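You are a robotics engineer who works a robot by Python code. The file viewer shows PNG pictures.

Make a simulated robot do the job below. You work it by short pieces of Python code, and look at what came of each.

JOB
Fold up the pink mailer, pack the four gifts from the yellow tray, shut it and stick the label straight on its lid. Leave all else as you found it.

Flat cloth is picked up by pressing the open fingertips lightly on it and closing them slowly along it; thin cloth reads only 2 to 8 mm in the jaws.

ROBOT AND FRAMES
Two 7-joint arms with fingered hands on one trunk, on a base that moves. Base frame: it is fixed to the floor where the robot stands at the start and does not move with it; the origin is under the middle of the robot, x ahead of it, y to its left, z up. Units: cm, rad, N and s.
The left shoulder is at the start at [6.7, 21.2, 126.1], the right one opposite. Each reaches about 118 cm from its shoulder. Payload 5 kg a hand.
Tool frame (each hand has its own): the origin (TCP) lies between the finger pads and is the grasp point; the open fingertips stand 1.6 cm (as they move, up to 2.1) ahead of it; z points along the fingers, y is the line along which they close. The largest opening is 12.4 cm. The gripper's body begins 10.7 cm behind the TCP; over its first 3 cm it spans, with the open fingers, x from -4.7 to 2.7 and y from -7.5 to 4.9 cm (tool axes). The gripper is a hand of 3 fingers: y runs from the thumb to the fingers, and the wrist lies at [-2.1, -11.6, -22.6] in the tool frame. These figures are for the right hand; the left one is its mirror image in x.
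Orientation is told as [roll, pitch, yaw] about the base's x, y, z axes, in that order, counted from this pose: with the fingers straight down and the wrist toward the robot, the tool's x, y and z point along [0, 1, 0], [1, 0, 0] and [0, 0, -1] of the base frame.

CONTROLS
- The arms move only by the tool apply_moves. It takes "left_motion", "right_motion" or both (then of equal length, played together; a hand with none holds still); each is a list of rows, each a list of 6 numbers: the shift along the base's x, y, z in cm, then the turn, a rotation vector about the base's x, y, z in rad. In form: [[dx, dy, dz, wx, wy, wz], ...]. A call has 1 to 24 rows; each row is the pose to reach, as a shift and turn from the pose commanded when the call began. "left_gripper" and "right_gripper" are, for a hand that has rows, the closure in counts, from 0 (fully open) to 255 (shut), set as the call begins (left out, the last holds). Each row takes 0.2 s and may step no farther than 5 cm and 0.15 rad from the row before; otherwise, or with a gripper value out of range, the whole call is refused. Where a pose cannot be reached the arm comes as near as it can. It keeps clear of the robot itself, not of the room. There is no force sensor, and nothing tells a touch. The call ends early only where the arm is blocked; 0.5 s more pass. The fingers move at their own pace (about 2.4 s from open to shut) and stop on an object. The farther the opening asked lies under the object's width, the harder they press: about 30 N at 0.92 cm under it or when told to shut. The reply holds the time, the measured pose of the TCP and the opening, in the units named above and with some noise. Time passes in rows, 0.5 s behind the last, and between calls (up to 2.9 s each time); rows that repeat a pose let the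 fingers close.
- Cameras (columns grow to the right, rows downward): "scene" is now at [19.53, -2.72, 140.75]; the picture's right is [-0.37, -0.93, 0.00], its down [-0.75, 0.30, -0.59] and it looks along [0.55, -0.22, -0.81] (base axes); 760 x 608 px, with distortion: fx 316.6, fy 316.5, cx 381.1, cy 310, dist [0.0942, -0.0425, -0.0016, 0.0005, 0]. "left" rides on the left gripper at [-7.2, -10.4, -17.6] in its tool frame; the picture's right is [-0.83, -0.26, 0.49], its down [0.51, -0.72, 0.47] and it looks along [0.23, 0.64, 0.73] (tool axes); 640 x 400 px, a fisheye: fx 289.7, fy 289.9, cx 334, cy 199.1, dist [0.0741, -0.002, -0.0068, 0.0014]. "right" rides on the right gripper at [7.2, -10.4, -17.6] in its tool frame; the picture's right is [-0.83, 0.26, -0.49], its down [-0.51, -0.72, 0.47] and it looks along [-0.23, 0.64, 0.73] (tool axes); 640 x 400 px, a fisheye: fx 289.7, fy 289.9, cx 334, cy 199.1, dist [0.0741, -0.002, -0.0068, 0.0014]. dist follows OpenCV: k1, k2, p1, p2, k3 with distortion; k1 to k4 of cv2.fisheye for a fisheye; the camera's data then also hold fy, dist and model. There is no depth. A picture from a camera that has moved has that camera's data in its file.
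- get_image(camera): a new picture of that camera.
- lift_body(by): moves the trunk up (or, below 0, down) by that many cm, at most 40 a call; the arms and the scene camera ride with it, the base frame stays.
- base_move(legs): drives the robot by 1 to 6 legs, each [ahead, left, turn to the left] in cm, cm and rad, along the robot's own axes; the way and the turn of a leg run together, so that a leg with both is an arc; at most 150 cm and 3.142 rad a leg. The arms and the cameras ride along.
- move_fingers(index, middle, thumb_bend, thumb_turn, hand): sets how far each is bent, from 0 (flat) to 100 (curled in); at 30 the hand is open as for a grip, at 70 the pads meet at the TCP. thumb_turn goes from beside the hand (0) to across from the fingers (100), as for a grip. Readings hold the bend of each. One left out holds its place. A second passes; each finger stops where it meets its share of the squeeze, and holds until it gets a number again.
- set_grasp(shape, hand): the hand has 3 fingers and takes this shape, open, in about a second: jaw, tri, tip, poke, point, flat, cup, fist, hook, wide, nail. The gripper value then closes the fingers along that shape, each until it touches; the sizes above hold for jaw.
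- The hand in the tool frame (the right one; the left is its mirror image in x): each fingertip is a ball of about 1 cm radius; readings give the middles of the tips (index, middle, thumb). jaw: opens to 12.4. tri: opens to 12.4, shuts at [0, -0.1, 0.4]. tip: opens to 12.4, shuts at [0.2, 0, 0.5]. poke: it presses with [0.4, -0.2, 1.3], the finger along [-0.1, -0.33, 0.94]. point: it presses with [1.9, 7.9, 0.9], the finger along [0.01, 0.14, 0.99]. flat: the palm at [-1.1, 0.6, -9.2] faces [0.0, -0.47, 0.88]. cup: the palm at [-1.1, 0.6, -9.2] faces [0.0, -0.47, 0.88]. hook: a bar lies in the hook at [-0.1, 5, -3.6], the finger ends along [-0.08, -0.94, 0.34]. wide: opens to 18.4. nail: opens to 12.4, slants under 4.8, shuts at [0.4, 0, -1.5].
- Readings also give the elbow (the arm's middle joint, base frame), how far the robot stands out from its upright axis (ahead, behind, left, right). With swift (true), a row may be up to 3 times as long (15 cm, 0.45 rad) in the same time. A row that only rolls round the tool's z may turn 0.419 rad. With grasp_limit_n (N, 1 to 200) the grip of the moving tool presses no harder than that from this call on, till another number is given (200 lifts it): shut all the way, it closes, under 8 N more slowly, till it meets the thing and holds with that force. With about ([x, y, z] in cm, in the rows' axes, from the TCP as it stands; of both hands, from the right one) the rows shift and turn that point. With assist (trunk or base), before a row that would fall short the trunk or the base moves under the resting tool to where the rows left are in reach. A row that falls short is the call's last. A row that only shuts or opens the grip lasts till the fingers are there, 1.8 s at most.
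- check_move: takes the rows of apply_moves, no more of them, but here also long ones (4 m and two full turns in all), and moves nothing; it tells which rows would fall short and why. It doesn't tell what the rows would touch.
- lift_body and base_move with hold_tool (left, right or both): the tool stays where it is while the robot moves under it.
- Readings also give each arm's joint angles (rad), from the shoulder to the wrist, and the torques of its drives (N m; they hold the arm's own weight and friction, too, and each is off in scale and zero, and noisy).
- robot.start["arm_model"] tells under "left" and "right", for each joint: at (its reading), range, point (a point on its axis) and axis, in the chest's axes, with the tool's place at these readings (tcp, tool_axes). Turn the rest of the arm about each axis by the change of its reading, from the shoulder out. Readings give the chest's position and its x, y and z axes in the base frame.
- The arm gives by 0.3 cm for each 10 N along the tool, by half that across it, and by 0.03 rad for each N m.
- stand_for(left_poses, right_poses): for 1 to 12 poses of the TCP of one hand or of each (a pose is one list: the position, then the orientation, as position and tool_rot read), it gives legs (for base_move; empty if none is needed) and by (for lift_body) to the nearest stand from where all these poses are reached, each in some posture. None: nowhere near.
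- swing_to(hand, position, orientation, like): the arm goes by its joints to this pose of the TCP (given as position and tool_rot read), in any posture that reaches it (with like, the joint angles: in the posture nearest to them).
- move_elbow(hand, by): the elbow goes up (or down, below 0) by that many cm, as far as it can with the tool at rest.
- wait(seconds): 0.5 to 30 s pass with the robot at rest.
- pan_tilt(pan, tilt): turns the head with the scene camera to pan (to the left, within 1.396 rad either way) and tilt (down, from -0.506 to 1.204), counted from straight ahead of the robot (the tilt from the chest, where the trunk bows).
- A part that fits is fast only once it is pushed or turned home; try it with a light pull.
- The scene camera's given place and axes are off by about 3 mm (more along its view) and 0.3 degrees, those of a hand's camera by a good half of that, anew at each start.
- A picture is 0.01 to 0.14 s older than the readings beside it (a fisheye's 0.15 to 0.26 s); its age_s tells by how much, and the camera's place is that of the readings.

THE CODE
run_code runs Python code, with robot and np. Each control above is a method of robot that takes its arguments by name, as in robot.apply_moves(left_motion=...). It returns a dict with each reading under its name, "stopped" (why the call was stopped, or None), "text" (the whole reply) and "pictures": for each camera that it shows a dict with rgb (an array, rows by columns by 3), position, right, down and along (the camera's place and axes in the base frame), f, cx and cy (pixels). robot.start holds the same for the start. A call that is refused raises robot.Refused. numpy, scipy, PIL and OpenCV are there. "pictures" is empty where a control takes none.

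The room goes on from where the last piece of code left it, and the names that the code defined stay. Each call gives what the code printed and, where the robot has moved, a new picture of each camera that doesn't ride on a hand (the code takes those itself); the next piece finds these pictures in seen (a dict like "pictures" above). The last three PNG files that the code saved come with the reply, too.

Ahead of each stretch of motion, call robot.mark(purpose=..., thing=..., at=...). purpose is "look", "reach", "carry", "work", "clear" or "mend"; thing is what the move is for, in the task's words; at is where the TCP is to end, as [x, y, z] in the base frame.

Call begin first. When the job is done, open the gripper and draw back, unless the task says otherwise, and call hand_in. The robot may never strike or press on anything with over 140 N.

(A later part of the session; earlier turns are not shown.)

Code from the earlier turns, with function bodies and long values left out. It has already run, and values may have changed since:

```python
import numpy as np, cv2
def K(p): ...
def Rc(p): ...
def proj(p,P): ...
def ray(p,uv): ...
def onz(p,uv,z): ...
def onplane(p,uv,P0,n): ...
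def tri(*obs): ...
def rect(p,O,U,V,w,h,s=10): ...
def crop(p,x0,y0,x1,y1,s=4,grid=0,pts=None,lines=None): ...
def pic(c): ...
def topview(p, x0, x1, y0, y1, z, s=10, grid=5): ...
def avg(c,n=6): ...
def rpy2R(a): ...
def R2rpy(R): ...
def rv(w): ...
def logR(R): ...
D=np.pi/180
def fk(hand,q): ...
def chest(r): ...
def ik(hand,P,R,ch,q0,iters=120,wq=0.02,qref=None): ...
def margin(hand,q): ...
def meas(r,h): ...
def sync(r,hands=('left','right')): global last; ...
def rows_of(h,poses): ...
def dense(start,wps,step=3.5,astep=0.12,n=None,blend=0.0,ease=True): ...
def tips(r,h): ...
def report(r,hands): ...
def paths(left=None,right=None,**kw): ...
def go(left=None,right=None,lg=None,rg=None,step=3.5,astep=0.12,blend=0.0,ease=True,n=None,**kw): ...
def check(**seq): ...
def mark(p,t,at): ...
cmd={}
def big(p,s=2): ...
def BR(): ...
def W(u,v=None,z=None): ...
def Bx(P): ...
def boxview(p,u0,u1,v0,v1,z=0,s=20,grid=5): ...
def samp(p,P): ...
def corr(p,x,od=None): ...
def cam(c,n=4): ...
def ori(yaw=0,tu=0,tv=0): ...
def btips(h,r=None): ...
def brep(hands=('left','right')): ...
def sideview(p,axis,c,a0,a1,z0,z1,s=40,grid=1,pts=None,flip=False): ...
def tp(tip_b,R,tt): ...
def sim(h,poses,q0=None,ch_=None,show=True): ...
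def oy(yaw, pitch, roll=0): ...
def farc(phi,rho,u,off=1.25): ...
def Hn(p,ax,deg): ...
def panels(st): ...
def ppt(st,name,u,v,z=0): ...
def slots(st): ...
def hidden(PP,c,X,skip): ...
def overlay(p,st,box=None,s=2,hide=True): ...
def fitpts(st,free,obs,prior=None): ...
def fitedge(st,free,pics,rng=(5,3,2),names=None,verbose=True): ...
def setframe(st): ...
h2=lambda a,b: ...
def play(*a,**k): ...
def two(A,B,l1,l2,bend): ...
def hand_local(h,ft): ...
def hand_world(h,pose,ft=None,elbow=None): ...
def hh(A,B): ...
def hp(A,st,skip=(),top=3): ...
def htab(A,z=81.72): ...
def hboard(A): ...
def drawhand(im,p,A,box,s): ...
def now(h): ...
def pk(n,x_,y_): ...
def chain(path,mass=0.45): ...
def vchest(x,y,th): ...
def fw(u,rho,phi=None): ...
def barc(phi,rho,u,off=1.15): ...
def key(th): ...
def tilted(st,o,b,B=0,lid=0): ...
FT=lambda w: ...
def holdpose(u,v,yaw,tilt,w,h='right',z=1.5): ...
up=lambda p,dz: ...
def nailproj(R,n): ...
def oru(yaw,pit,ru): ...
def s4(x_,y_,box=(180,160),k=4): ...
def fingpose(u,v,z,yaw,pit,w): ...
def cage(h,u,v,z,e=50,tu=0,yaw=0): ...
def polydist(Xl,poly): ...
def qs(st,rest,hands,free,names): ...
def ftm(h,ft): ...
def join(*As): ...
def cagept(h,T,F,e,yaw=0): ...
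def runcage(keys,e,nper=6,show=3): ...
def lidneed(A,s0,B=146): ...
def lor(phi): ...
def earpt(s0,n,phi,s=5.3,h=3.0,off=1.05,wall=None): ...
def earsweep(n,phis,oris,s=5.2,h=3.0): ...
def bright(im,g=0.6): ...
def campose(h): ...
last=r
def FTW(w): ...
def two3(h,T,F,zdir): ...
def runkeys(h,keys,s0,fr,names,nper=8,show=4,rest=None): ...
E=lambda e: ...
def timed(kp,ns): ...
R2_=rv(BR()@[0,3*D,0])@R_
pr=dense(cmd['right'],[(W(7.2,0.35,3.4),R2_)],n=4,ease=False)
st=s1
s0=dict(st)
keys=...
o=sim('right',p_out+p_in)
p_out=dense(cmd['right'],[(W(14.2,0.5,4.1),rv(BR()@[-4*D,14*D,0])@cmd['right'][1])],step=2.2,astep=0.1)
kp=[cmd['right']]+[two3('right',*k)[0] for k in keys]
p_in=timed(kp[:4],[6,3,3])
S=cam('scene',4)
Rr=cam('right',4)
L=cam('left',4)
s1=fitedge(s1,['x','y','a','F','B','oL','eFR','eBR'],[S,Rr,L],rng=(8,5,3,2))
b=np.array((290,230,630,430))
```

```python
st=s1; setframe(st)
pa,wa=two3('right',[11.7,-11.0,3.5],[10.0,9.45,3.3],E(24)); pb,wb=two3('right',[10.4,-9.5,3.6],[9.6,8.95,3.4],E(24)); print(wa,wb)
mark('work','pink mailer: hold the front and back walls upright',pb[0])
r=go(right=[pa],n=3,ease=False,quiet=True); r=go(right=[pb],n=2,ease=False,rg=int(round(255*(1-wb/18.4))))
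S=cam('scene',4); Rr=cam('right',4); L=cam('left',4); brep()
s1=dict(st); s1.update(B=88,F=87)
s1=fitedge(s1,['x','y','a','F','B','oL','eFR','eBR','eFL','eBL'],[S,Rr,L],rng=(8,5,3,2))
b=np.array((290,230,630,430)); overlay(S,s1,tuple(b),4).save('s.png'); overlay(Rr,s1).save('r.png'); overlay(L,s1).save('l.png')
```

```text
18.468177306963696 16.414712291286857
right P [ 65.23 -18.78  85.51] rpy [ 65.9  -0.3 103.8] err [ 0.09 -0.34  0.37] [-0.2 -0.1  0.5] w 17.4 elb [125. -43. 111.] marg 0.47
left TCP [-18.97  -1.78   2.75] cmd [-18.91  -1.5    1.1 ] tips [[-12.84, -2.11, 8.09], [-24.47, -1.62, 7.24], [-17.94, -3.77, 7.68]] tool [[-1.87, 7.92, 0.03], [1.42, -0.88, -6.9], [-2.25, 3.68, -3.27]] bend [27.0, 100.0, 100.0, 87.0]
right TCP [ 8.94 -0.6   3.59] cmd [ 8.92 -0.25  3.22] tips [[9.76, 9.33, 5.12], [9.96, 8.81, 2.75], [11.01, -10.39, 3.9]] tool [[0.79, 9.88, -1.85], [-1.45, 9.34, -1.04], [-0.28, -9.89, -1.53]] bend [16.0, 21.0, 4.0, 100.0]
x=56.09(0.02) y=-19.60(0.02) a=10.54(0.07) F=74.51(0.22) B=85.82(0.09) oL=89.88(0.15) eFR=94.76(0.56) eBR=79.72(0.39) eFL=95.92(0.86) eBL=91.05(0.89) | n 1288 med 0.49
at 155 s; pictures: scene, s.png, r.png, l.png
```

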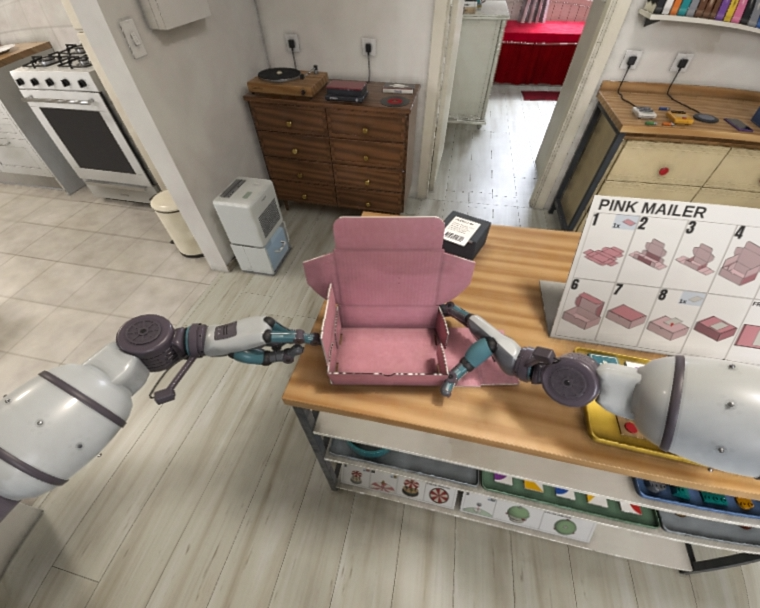

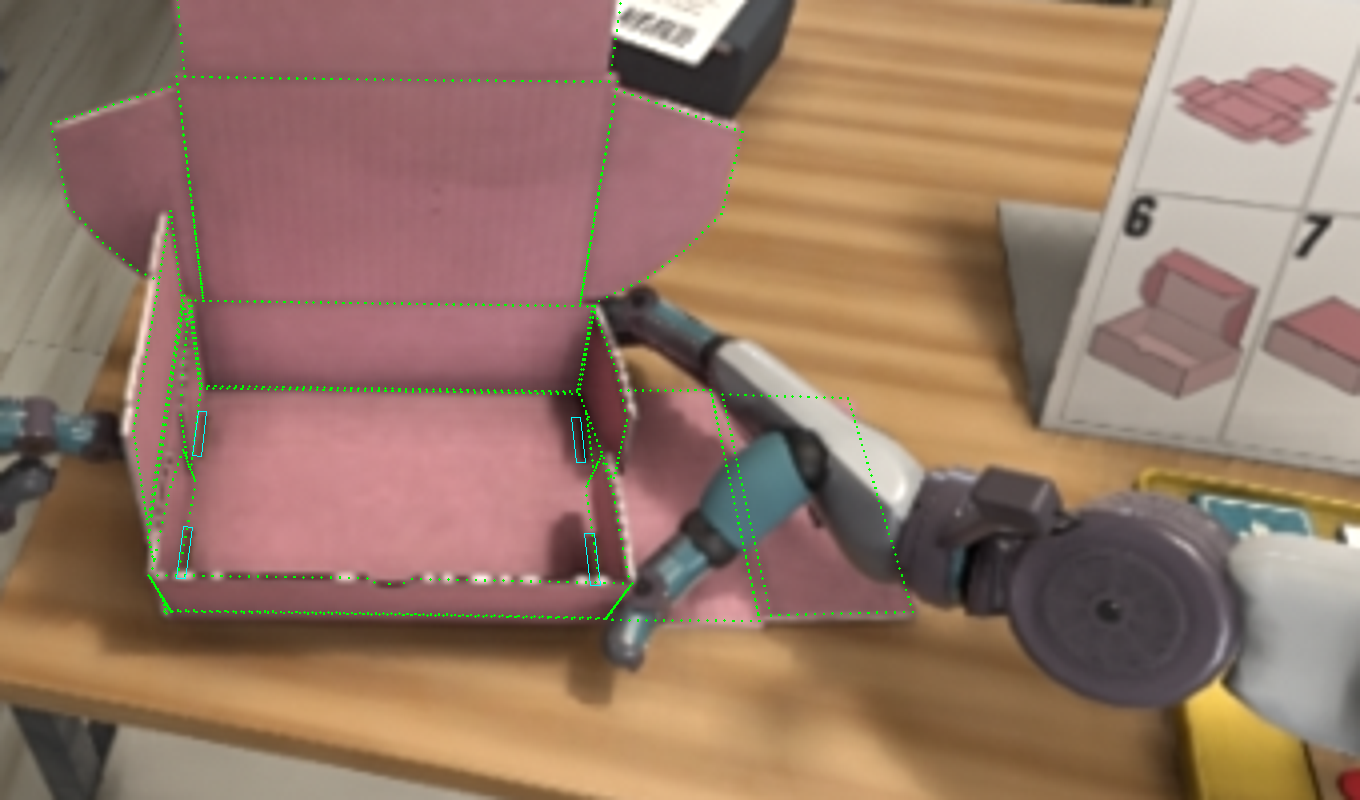

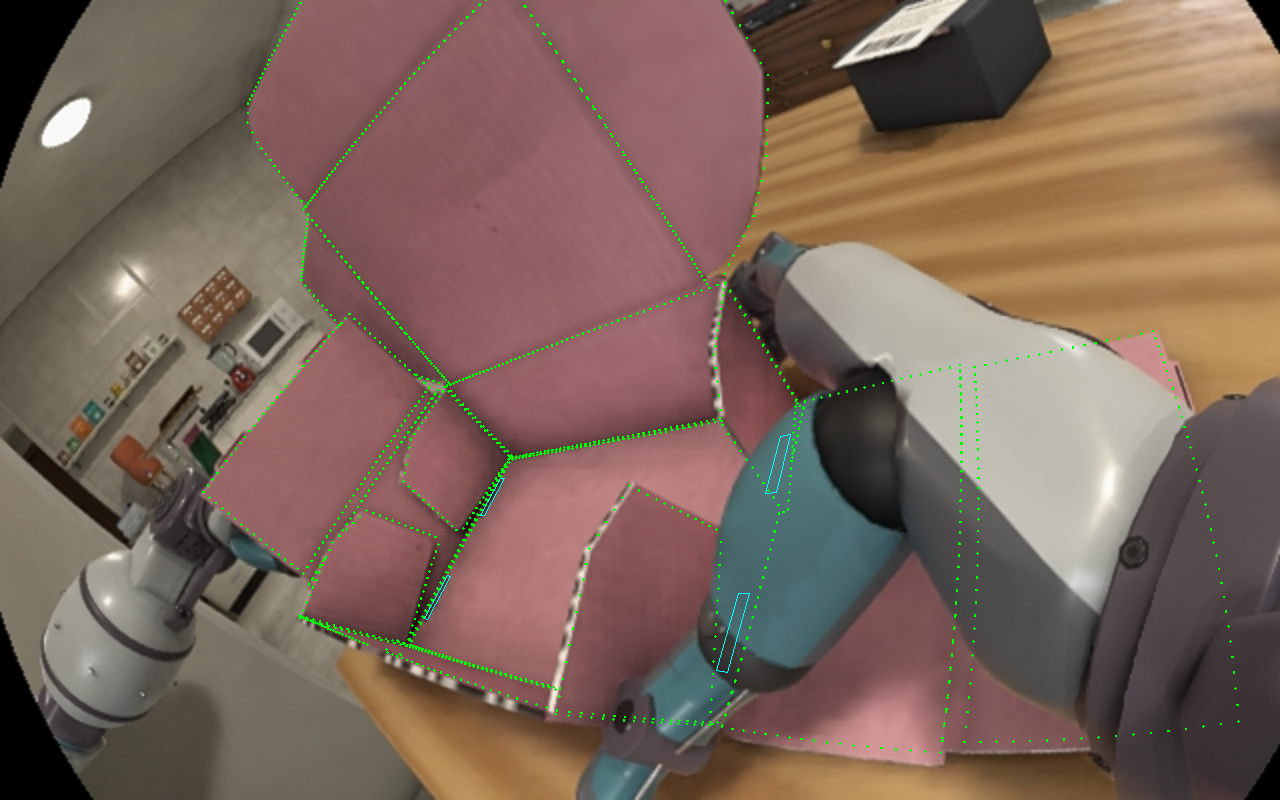

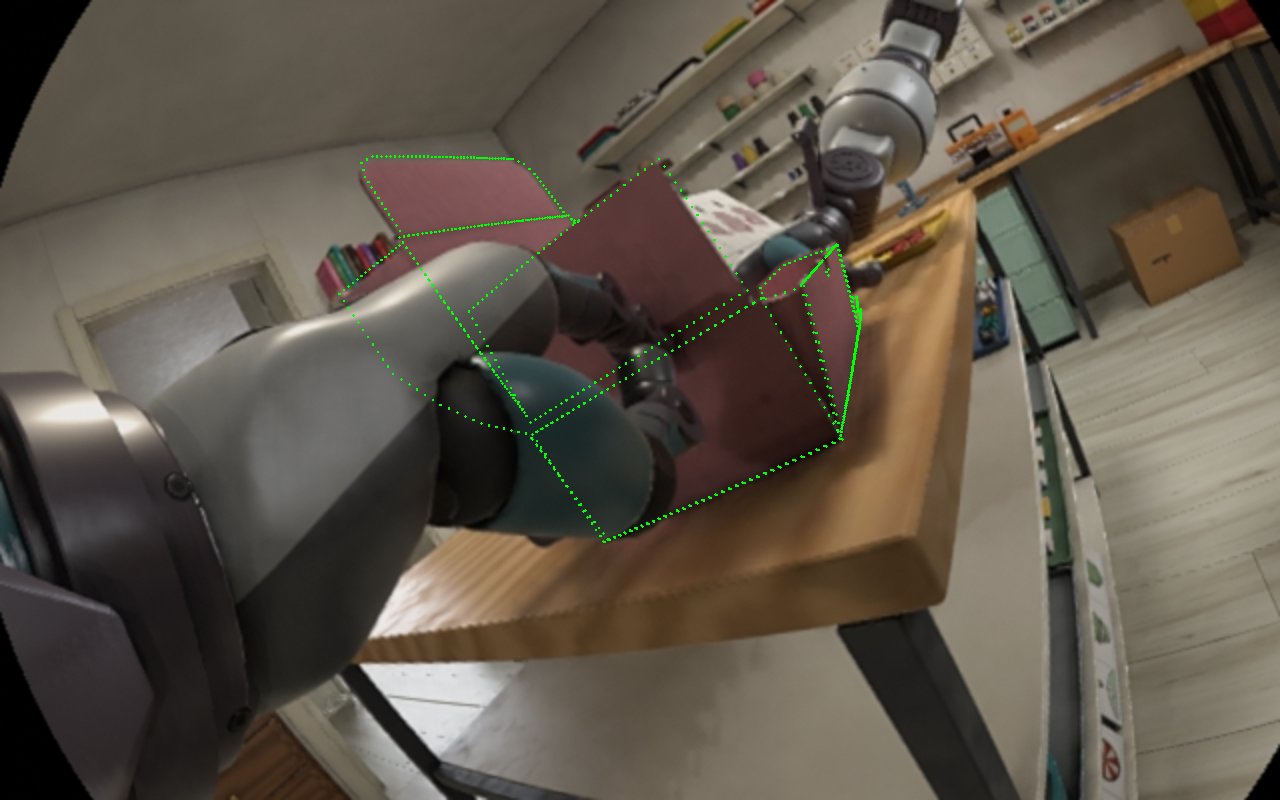

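```python
def bent(h):
    r=robot.check_move(**{h+'_motion':[[0,0,0,0,0,0]]}); return Bx(np.array(r[h+' fingertips at the last pose, as now bent (base frame)'])).round(1).tolist()
def camtcp(p,h):
    m=1 if h=='right' else -1; C=np.array([[-0.83,0.26*m,-0.49*m],[-0.51*m,-0.72,0.47],[-0.23*m,0.64,0.73]]); U,_,V=np.linalg.svd(C); C=U@V
    R=Rc(p).T@C; return p['position']-R@[7.2*m,-10.4,-17.6],R
print(bent('right'))
S=cam('scene',6); Rr=cam('right',6); L=cam('left',6)
for h,p in (('right',Rr),('left',L)):
    P,R=camtcp(p,h); print(h,(Bx(P)-Bx(cmd[h][0])).round(2),(BR().T@logR(R@cmd[h][1].T)/D).round(1))
s1=fitedge(s1,['x','y','a','F','B','oL','eFR','eBR','eFL','eBL'],[S,Rr,L],rng=(8,5,3,2))
bright(crop(S,410,290,500,410,9,20),.8).save('s.png'); bright(crop(Rr,120,220,400,400,5,20),.8).save('r.png'); bright(crop(L,350,100,460,240,8,20),.7).save('l.png')
```

```text
[[9.7, 9.5, 4.9], [10.1, 9.1, 2.5], [10.8, -10.0, 3.7]]
right [ 0.29 -0.65  0.46] [-0.4 -0.1  0.7]
left [-0.47 -0.48  1.52] [ 0.3 -4.3  0.2]
x=56.09(0.02) y=-19.60(0.02) a=10.51(0.06) F=74.81(0.22) B=85.88(0.08) oL=89.89(0.16) eFR=94.44(0.59) eBR=79.46(0.40) eFL=95.66(0.80) eBL=91.24(0.66) | n 1281 med 0.48
at 155 s; pictures: scene, s.png, r.png, l.png
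```

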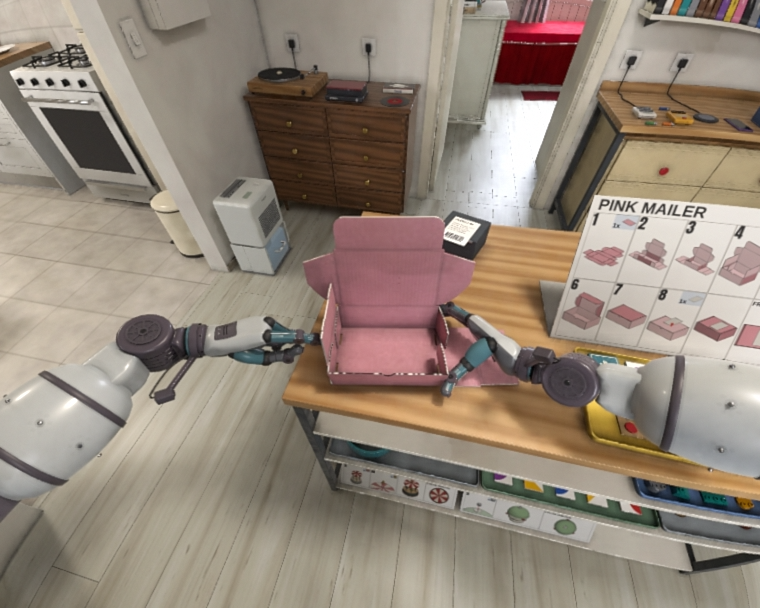

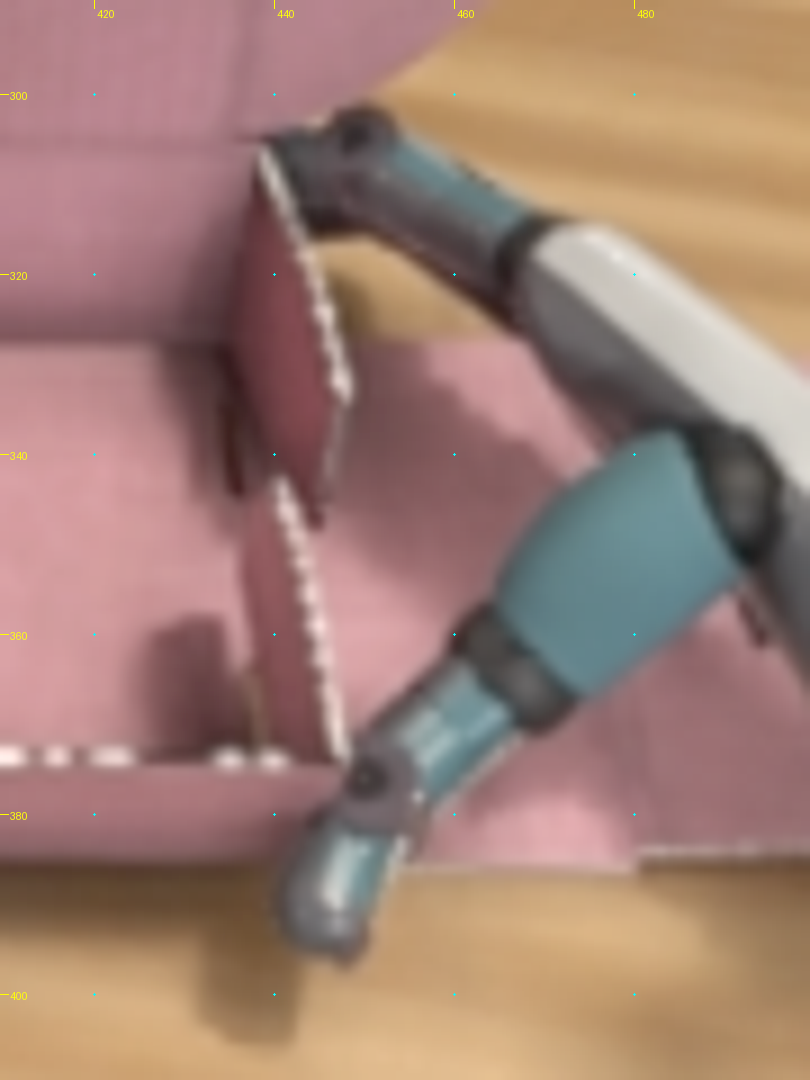

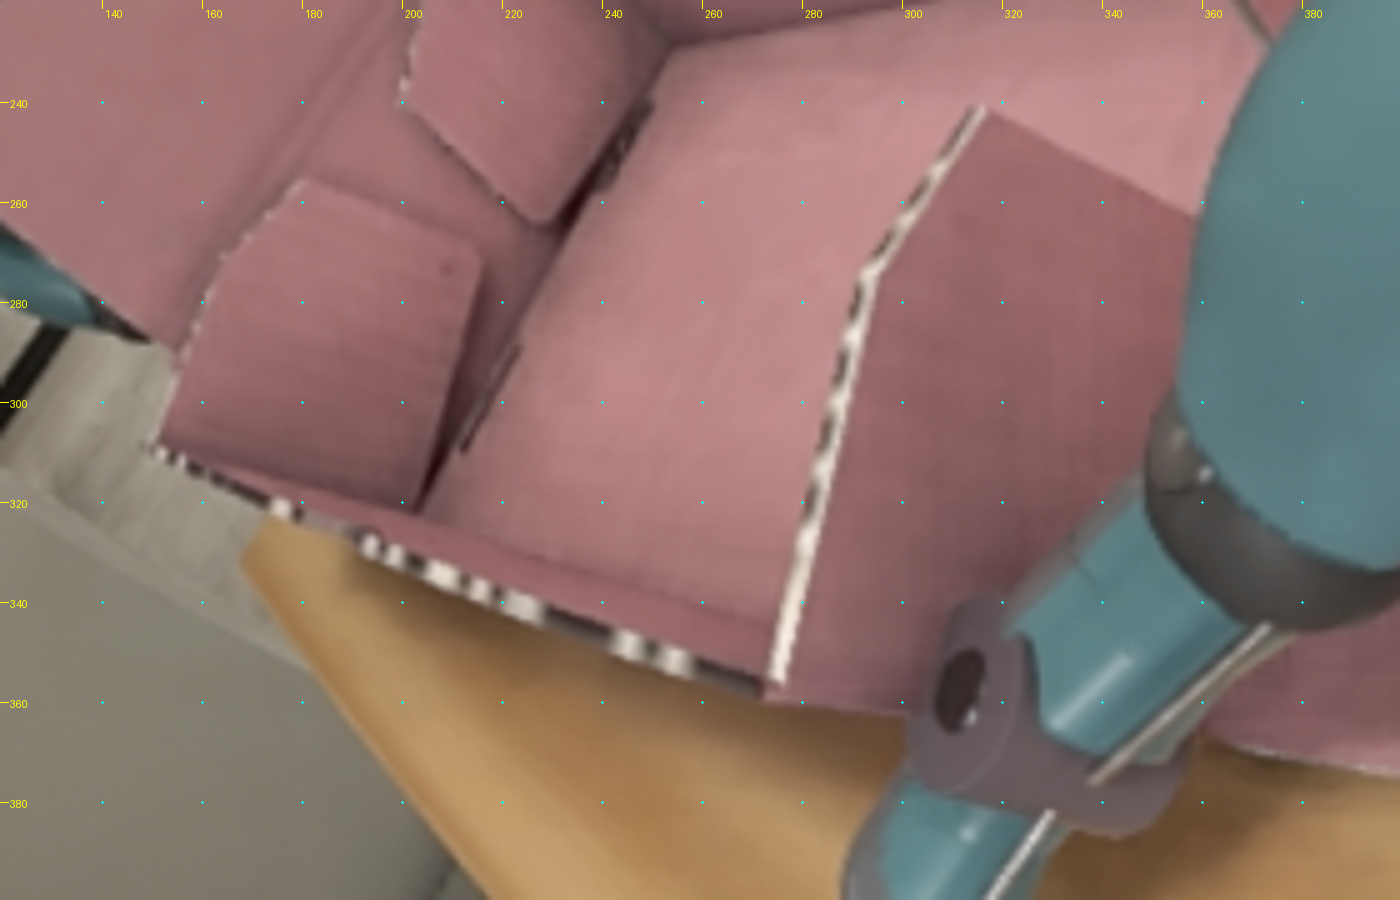

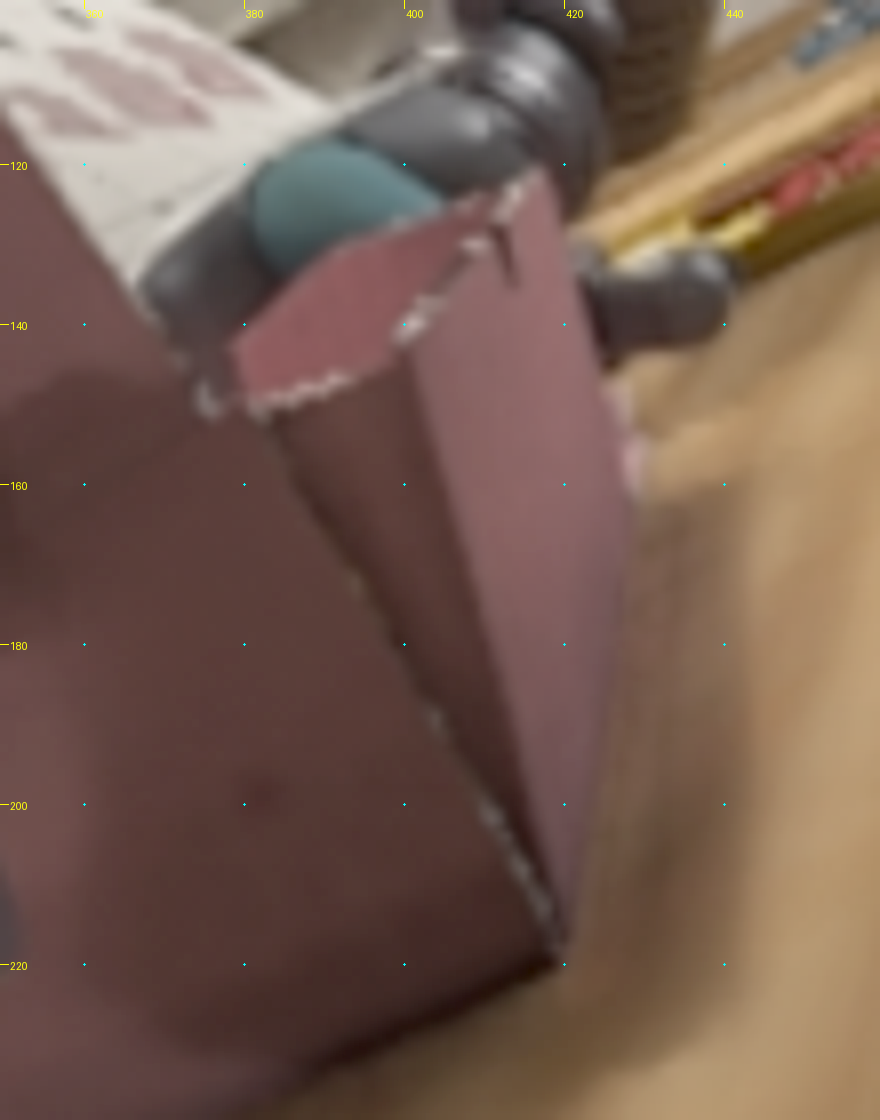

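```python
st=s1; setframe(st)
X,e=tri((S,(450.3,376.0)),(Rr,(311,358))); P,R=camtcp(Rr,'right'); P,R=meas(last,'right')
print(Bx(X).round(2),e,'tool',((X-P)@R).round(2))
X,e=tri((S,(447.6,373.8)),(Rr,(273.5,357))); print('corner top',Bx(X).round(2),e)
X,e=tri((S,(440.6,343.5)),(Rr,(316,241))); print('ear tip top',Bx(X).round(2),e, Bx(ppt(st,'eFR',18.31,-7.43-5.5,-.1)).round(2))
print('tool axes',(BR().T@R).T.round(2)); brep(['right'])
```

```text
[12.17 -8.69  5.58] [0.5510592813294141, 1.779087983965127] tool [ 0.81 -7.98 -3.18]
corner top [11.34 -9.34  7.33] [1.0392766683645809, 3.5585909780161074]
ear tip top [10.8  -2.15  7.17] [0.12880299214389984, 0.5105738255971398] [10.8  -2.15  7.12]
tool axes [[-0.41 -0.03  0.91]
 [-0.06  1.    0.01]
 [-0.91 -0.05 -0.41]]
right TCP [ 9.14 -0.86  3.59] cmd [ 9.11 -0.5   3.22] tips [[9.93, 9.08, 5.12], [10.14, 8.56, 2.75], [11.22, -10.64, 3.9]] tool [[0.79, 9.88, -1.85], [-1.45, 9.34, -1.04], [-0.28, -9.89, -1.53]] bend [16.0, 21.0, 4.0, 100.0]
at 155 s; pictures: none, as the robot has not moved
```

```python
def pose2(Aw,Bw,Al,Bl,zdir):
    def frame(y,z):
        y=y/np.linalg.norm(y); z=z-y*(z@y); z/=np.linalg.norm(z); return np.array([np.cross(y,z),y,z]).T
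    Aw,Bw,Al,Bl=[np.array(x,float) for x in (Aw,Bw,Al,Bl)]
    R=BR()@frame(Bw-Aw,np.array(zdir,float))@frame(Bl-Al,np.array([0,0,1.])).T
    return (W((Aw+Bw)/2)-R@(Al+Bl)/2,R)
K0,F0=[-.3,-8.25,-3.5],[-.35,10.18,-1.8]; K1,F1=[-.3,-7.9,-3.1],[-.35,9.7,-1.45]
off=np.array([0,0.15,-0.15])
pa=pose2(np.array([13.3,-9.3,3.7])+off,np.array([9.9,8.95,3.9])+off,K0,F0,E(24))
pb=pose2(np.array([12.15,-9.45,3.4])+off,np.array([9.9,8.9,3.9])+off,K0,F0,E(24))
pc=pose2(np.array([11.85,-8.65,3.4])+off,np.array([9.7,8.85,3.9])+off,K1,F1,E(24))
for p in (pa,pb,pc):
    A=hand_world('right',p,FTW(18.2)); print(Bx(p[0]).round(2),htab(A),Bx(A[1][A[0]=='wrist'][0]).round(1))
pl=[(cmd['left'][0]+BR()@[-0.33,0,0],cmd['left'][1])]
mark('mend','pink mailer: hold the front and back walls upright',pc[0])
r=play(left=pl,right=timed([cmd['right'],pa,pb],[2,2]),rg=0,quiet=True); brep(['right'])
r=go(right=[pc],n=2,ease=False,rg=14)
S=cam('scene',4); Rr=cam('right',4); L=cam('left',4); brep()
s1=dict(st); s1.update(B=88,F=85,oL=88,eFL=90)
s1=fitedge(s1,['x','y','a','F','B','oL','eFR','eBR','eFL','eBL'],[S,Rr,L],rng=(8,5,3,2))
b=np.array((290,230,630,430)); overlay(S,s1,tuple(b),4).save('s.png'); overlay(Rr,s1).save('r.png'); overlay(L,s1).save('l.png')
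```

```text
[ 9.16 -1.2   2.81] (1.8, 'middle') [ 31.7 -10.9   9.6]
[ 8.51 -1.13  2.65] (1.8, 'middle') [ 30.5 -12.3   9.2]
[ 8.6  -0.69  2.81] (2.0, 'thumb') [ 30.5 -11.9   9.3]
right TCP [ 8.69 -1.37  3.06] cmd [ 8.51 -1.13  2.65] tips [[9.57, 8.39, 5.18], [10.18, 8.59, 2.87], [11.22, -11.63, 2.88]] tool [[0.8, 9.81, -1.93], [-1.57, 9.83, -1.55], [-0.39, -10.38, -1.96]] bend [16.0, 18.0, 0.0, 100.0]
right P [ 64.72 -19.11  85.04] rpy [ 65.8  -3.7 103.9] err [ 0.05 -0.4   0.31] [-0.2 -0.2  1.2] w 18.28 elb [124. -44. 109.] marg 0.47
left TCP [-19.09  -1.96   2.77] cmd [-19.04  -1.81   1.1 ] tips [[-13.04, -2.24, 8.24], [-24.6, -1.81, 7.25], [-18.06, -3.94, 7.7]] tool [[-1.84, 7.95, -0.11], [1.42, -0.88, -6.9], [-2.25, 3.68, -3.27]] bend [27.0, 100.0, 100.0, 87.0]
right TCP [ 8.58 -1.09  3.12] cmd [ 8.6  -0.69  2.81] tips [[9.33, 8.63, 5.2], [10.05, 8.88, 2.96], [11.13, -11.26, 3.11]] tool [[0.78, 9.77, -1.8], [-1.57, 9.83, -1.55], [-0.2, -10.28, -2.05]] bend [17.0, 18.0, 0.0, 100.0]
x=56.15(0.02) y=-20.00(0.02) a=8.80(0.06) F=73.50(0.21) B=88.21(0.09) oL=89.11(0.22) eFR=95.55(0.69) eBR=78.02(0.50) eFL=94.93(0.80) eBL=89.18(1.07) | n 1270 med 0.49
at 158 s; pictures: scene, s.png, r.png, l.png
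```

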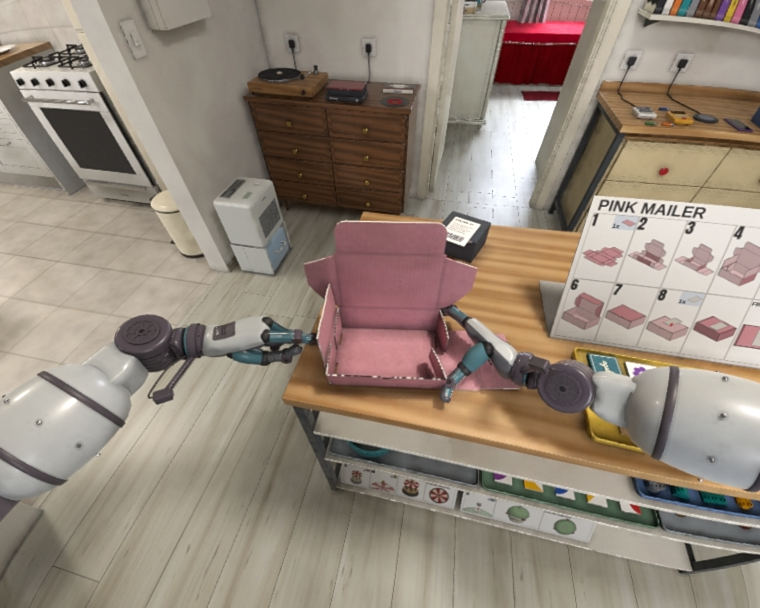

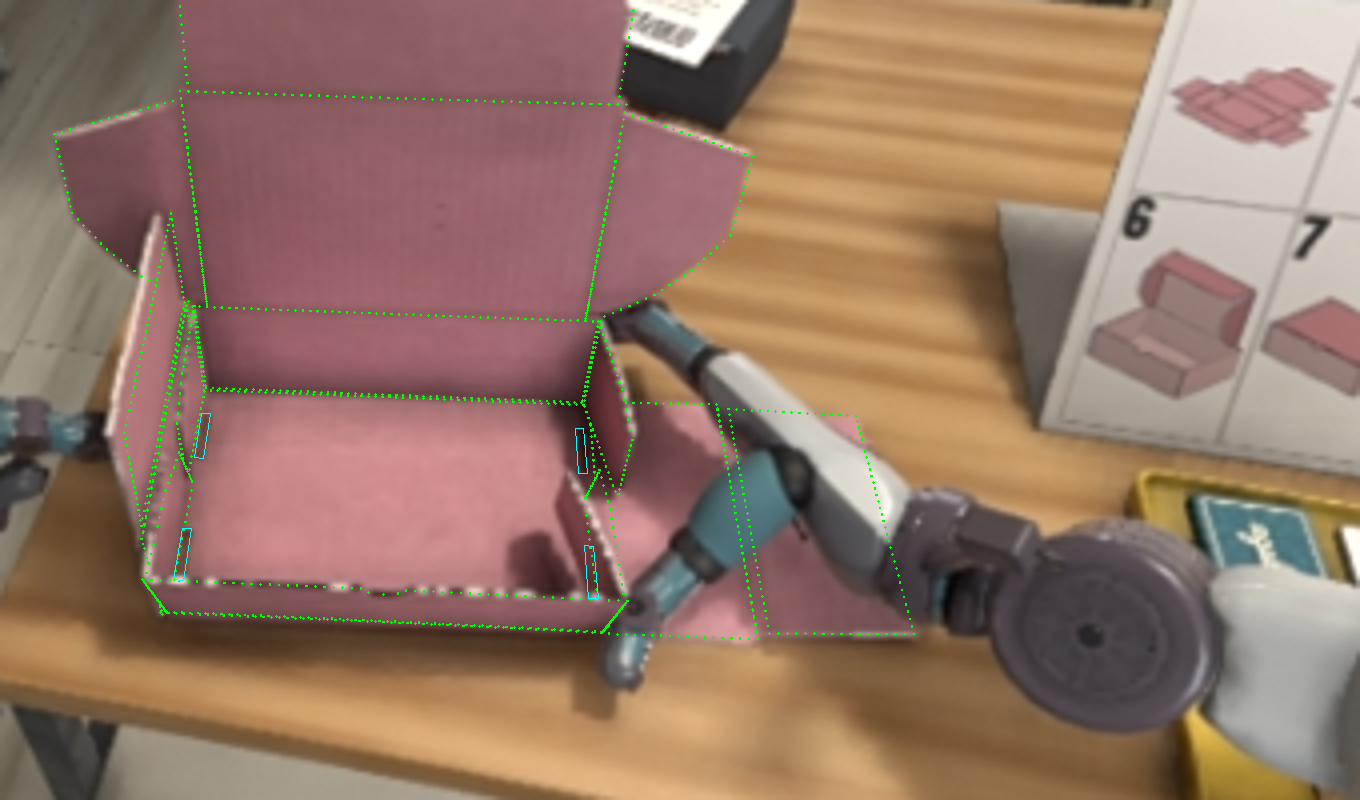

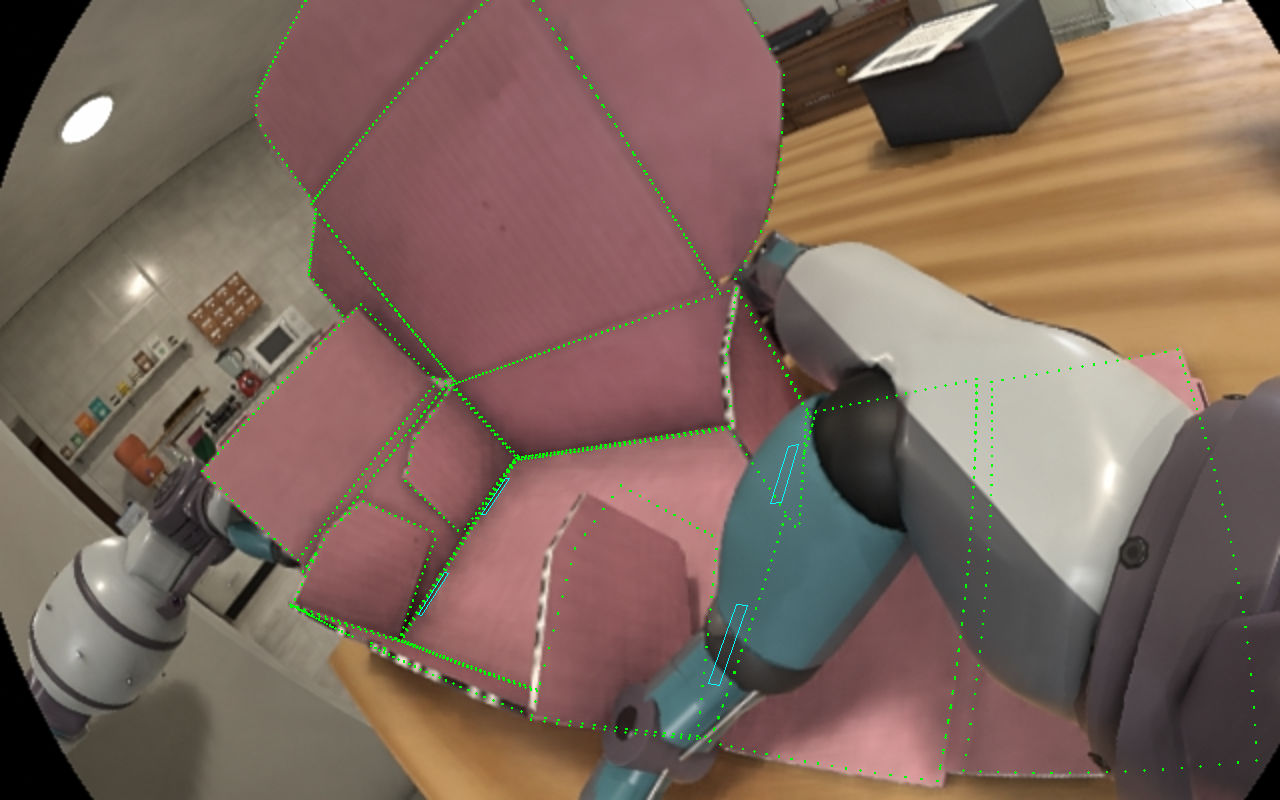

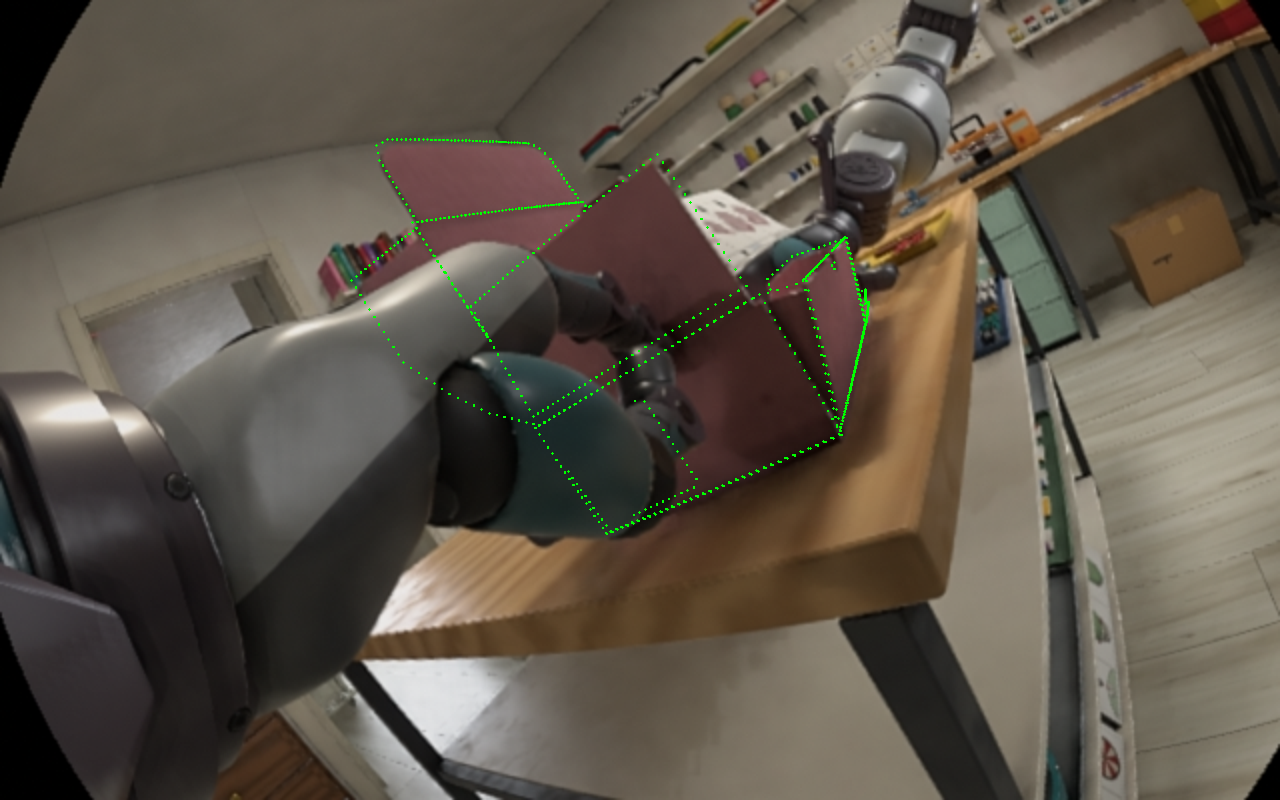

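```python
st=s1; st['eFR']=90; setframe(st); brep(['right'])
ft=np.array(last['right_fingertips']); Tl=np.array([-.1,-10.35,-2.0]); Fl=np.array([-.38,9.9,-1.7])
pa=pose2([15.0,-10.2,2.9],[10.0,9.75,3.8],Tl,Fl,E(24))
A=hand_world('right',pa,FTW(18.2)); print(hp(A,st,top=4),htab(A),hboard(A))
mark('mend','pink mailer: hold the front and back walls upright',pa[0])
r=go(right=[pa],n=3,ease=False,quiet=True)
r=robot.move_fingers(hand='right',thumb_bend=22); last=r; report(r,['right'])
S=cam('scene',4); Rr=cam('right',4); L=cam('left',4); brep(); print(bent('right'))
s1=dict(st); s1.update(B=84,eFR=88,b1L=-1,b2L=-2)
s1=fitedge(s1,['x','y','a','F','B','oL','eFR','eBR','eFL','eBL'],[S,Rr,L],rng=(8,5,3,2))
b=np.array((290,230,630,430)); overlay(S,s1,tuple(b),4).save('s.png'); overlay(Rr,s1).save('r.png')
```

```text
right TCP [ 8.6  -0.43  3.12] cmd [ 8.61 -0.03  2.81] tips [[9.07, 9.3, 5.2], [9.78, 9.57, 2.96], [11.46, -10.52, 3.11]] tool [[0.78, 9.77, -1.8], [-1.57, 9.83, -1.55], [-0.2, -10.28, -2.05]] bend [17.0, 18.0, 0.0, 100.0]
[(0.5, 'index', 'B'), (0.5, 'index', 'eBR'), (0.9, 'index', 'dR'), (1.3, 'middle', 'B')] (2.0, 'middle') (11.0, 'wrist')
right P [ 66.66 -19.04  85.01] rpy [ 65.   -2.3 112.1] err [-0.14 -0.3   0.29] [-1.2 -0.3 -0.4] w 16.05 elb [123. -38. 118.] marg 0.54
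left TCP [-19.21  -2.26   2.84] cmd [-18.98  -1.98   1.1 ] tips [[-13.07, -2.42, 8.36], [-24.72, -2.28, 7.32], [-18.12, -4.21, 7.77]] tool [[-1.93, 8.03, -0.1], [1.42, -0.88, -6.9], [-2.25, 3.68, -3.27]] bend [27.0, 100.0, 100.0, 87.0]
right TCP [10.53 -0.66  3.09] cmd [10.71 -0.39  2.8 ] tips [[9.24, 8.91, 4.87], [10.11, 9.24, 2.53], [13.34, -7.76, 1.16]] tool [[0.86, 9.68, -1.44], [-1.65, 9.7, -1.28], [-1.93, -7.63, -0.32]] bend [18.0, 19.0, 10.0, 100.0]
[[9.5, 9.2, 4.9], [10.2, 9.4, 2.6], [13.5, -7.5, 0.9]]
x=56.20(0.02) y=-20.07(0.02) a=8.93(0.06) F=76.60(0.21) B=89.40(0.08) oL=89.45(0.15) eFR=84.21(0.70) eBR=79.05(0.61) eFL=94.09(0.86) eBL=89.02(0.88) | n 1300 med 0.47
at 160 s; pictures: scene, s.png, r.png
```

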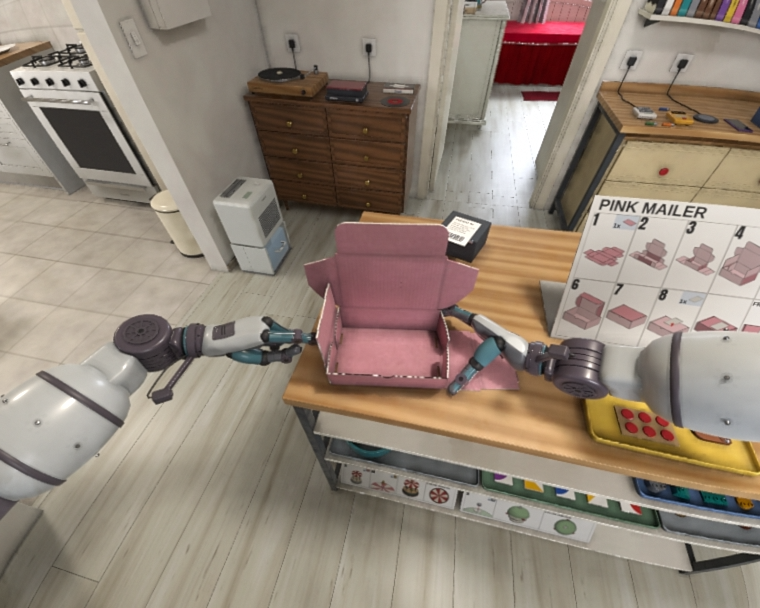

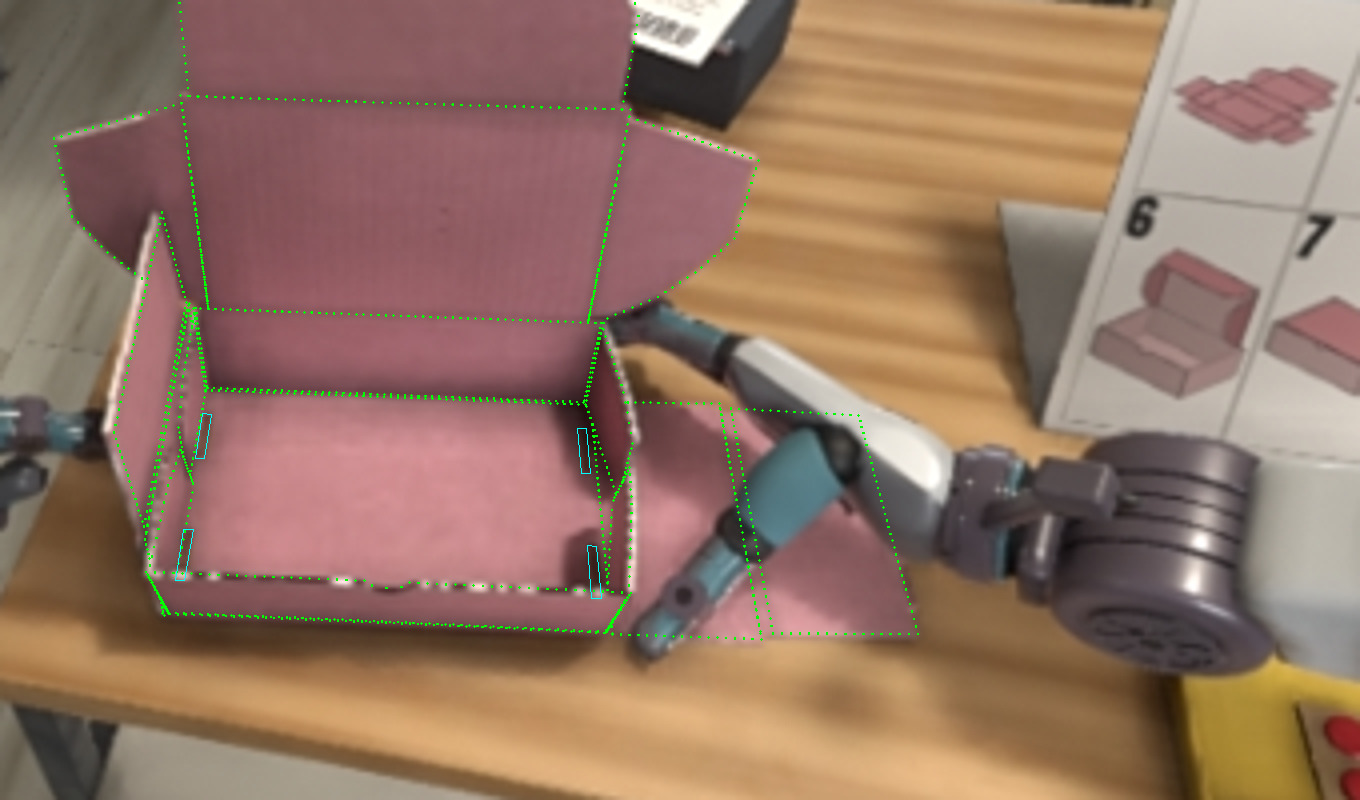

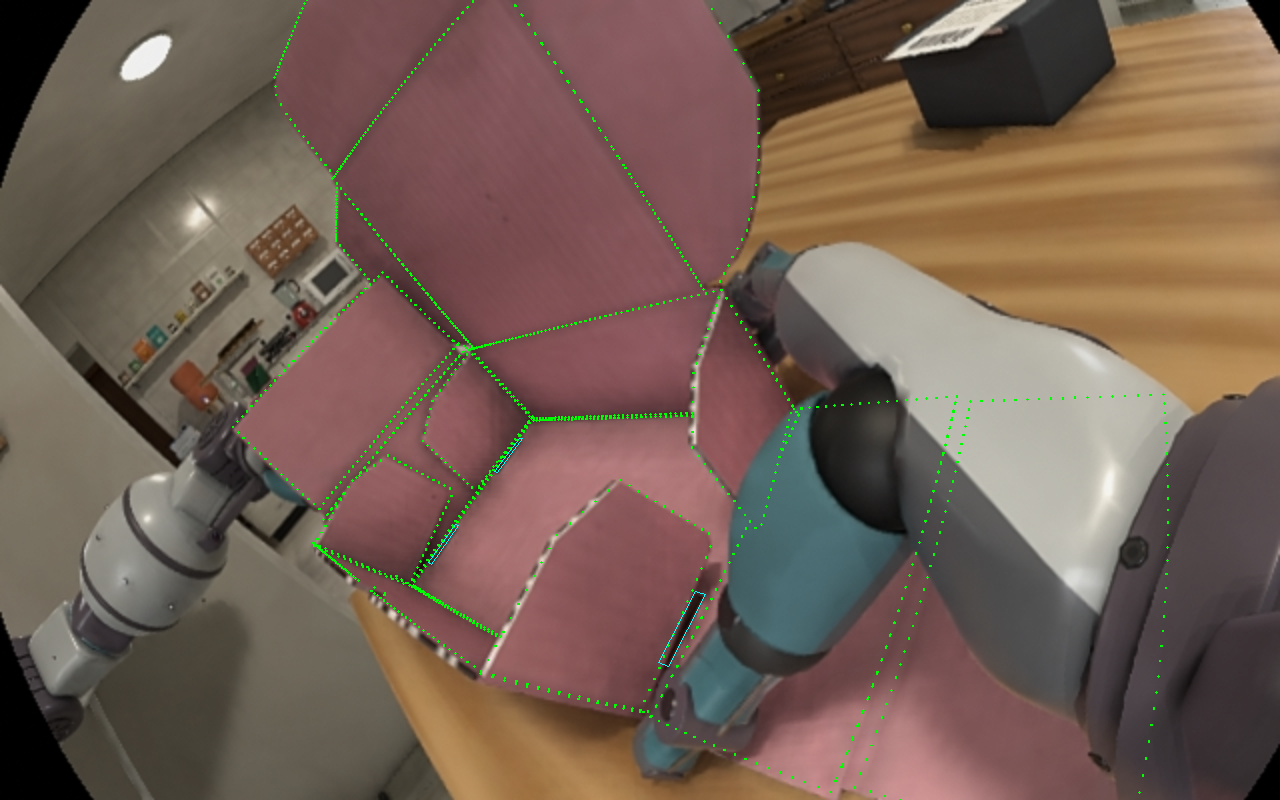

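```python
st=s1; setframe(st)
r=robot.move_fingers(hand='right',thumb_bend=18,thumb_turn=97); last=r; report(r,['right']); brep(['right'])
S=cam('scene',4); Rr=cam('right',4); print(bent('right'))
b=(400,280,540,420); crop(S,*b,7,20).save('s.png'); big(Rr).save('r.png')
```

```text
right P [ 66.75 -19.04  84.75] rpy [ 64.9  -3.3 112.2] err [-0.05 -0.3   0.03] [-0.2 -0.1 -0.2] w 16.66 elb [123. -39. 117.] marg 0.55
right TCP [10.58 -0.62  2.83] cmd [10.67 -0.34  2.8 ] tips [[9.33, 8.95, 4.88], [10.15, 9.29, 2.44], [12.54, -8.95, 3.09]] tool [[0.93, 9.7, -1.52], [-1.65, 9.7, -1.28], [0.69, -8.53, -0.31]] bend [18.0, 19.0, 17.0, 98.0]
[[9.3, 9.2, 5.0], [10.2, 9.5, 2.6], [12.6, -8.7, 3.2]]
at 162 s; pictures: scene, s.png, r.png
```

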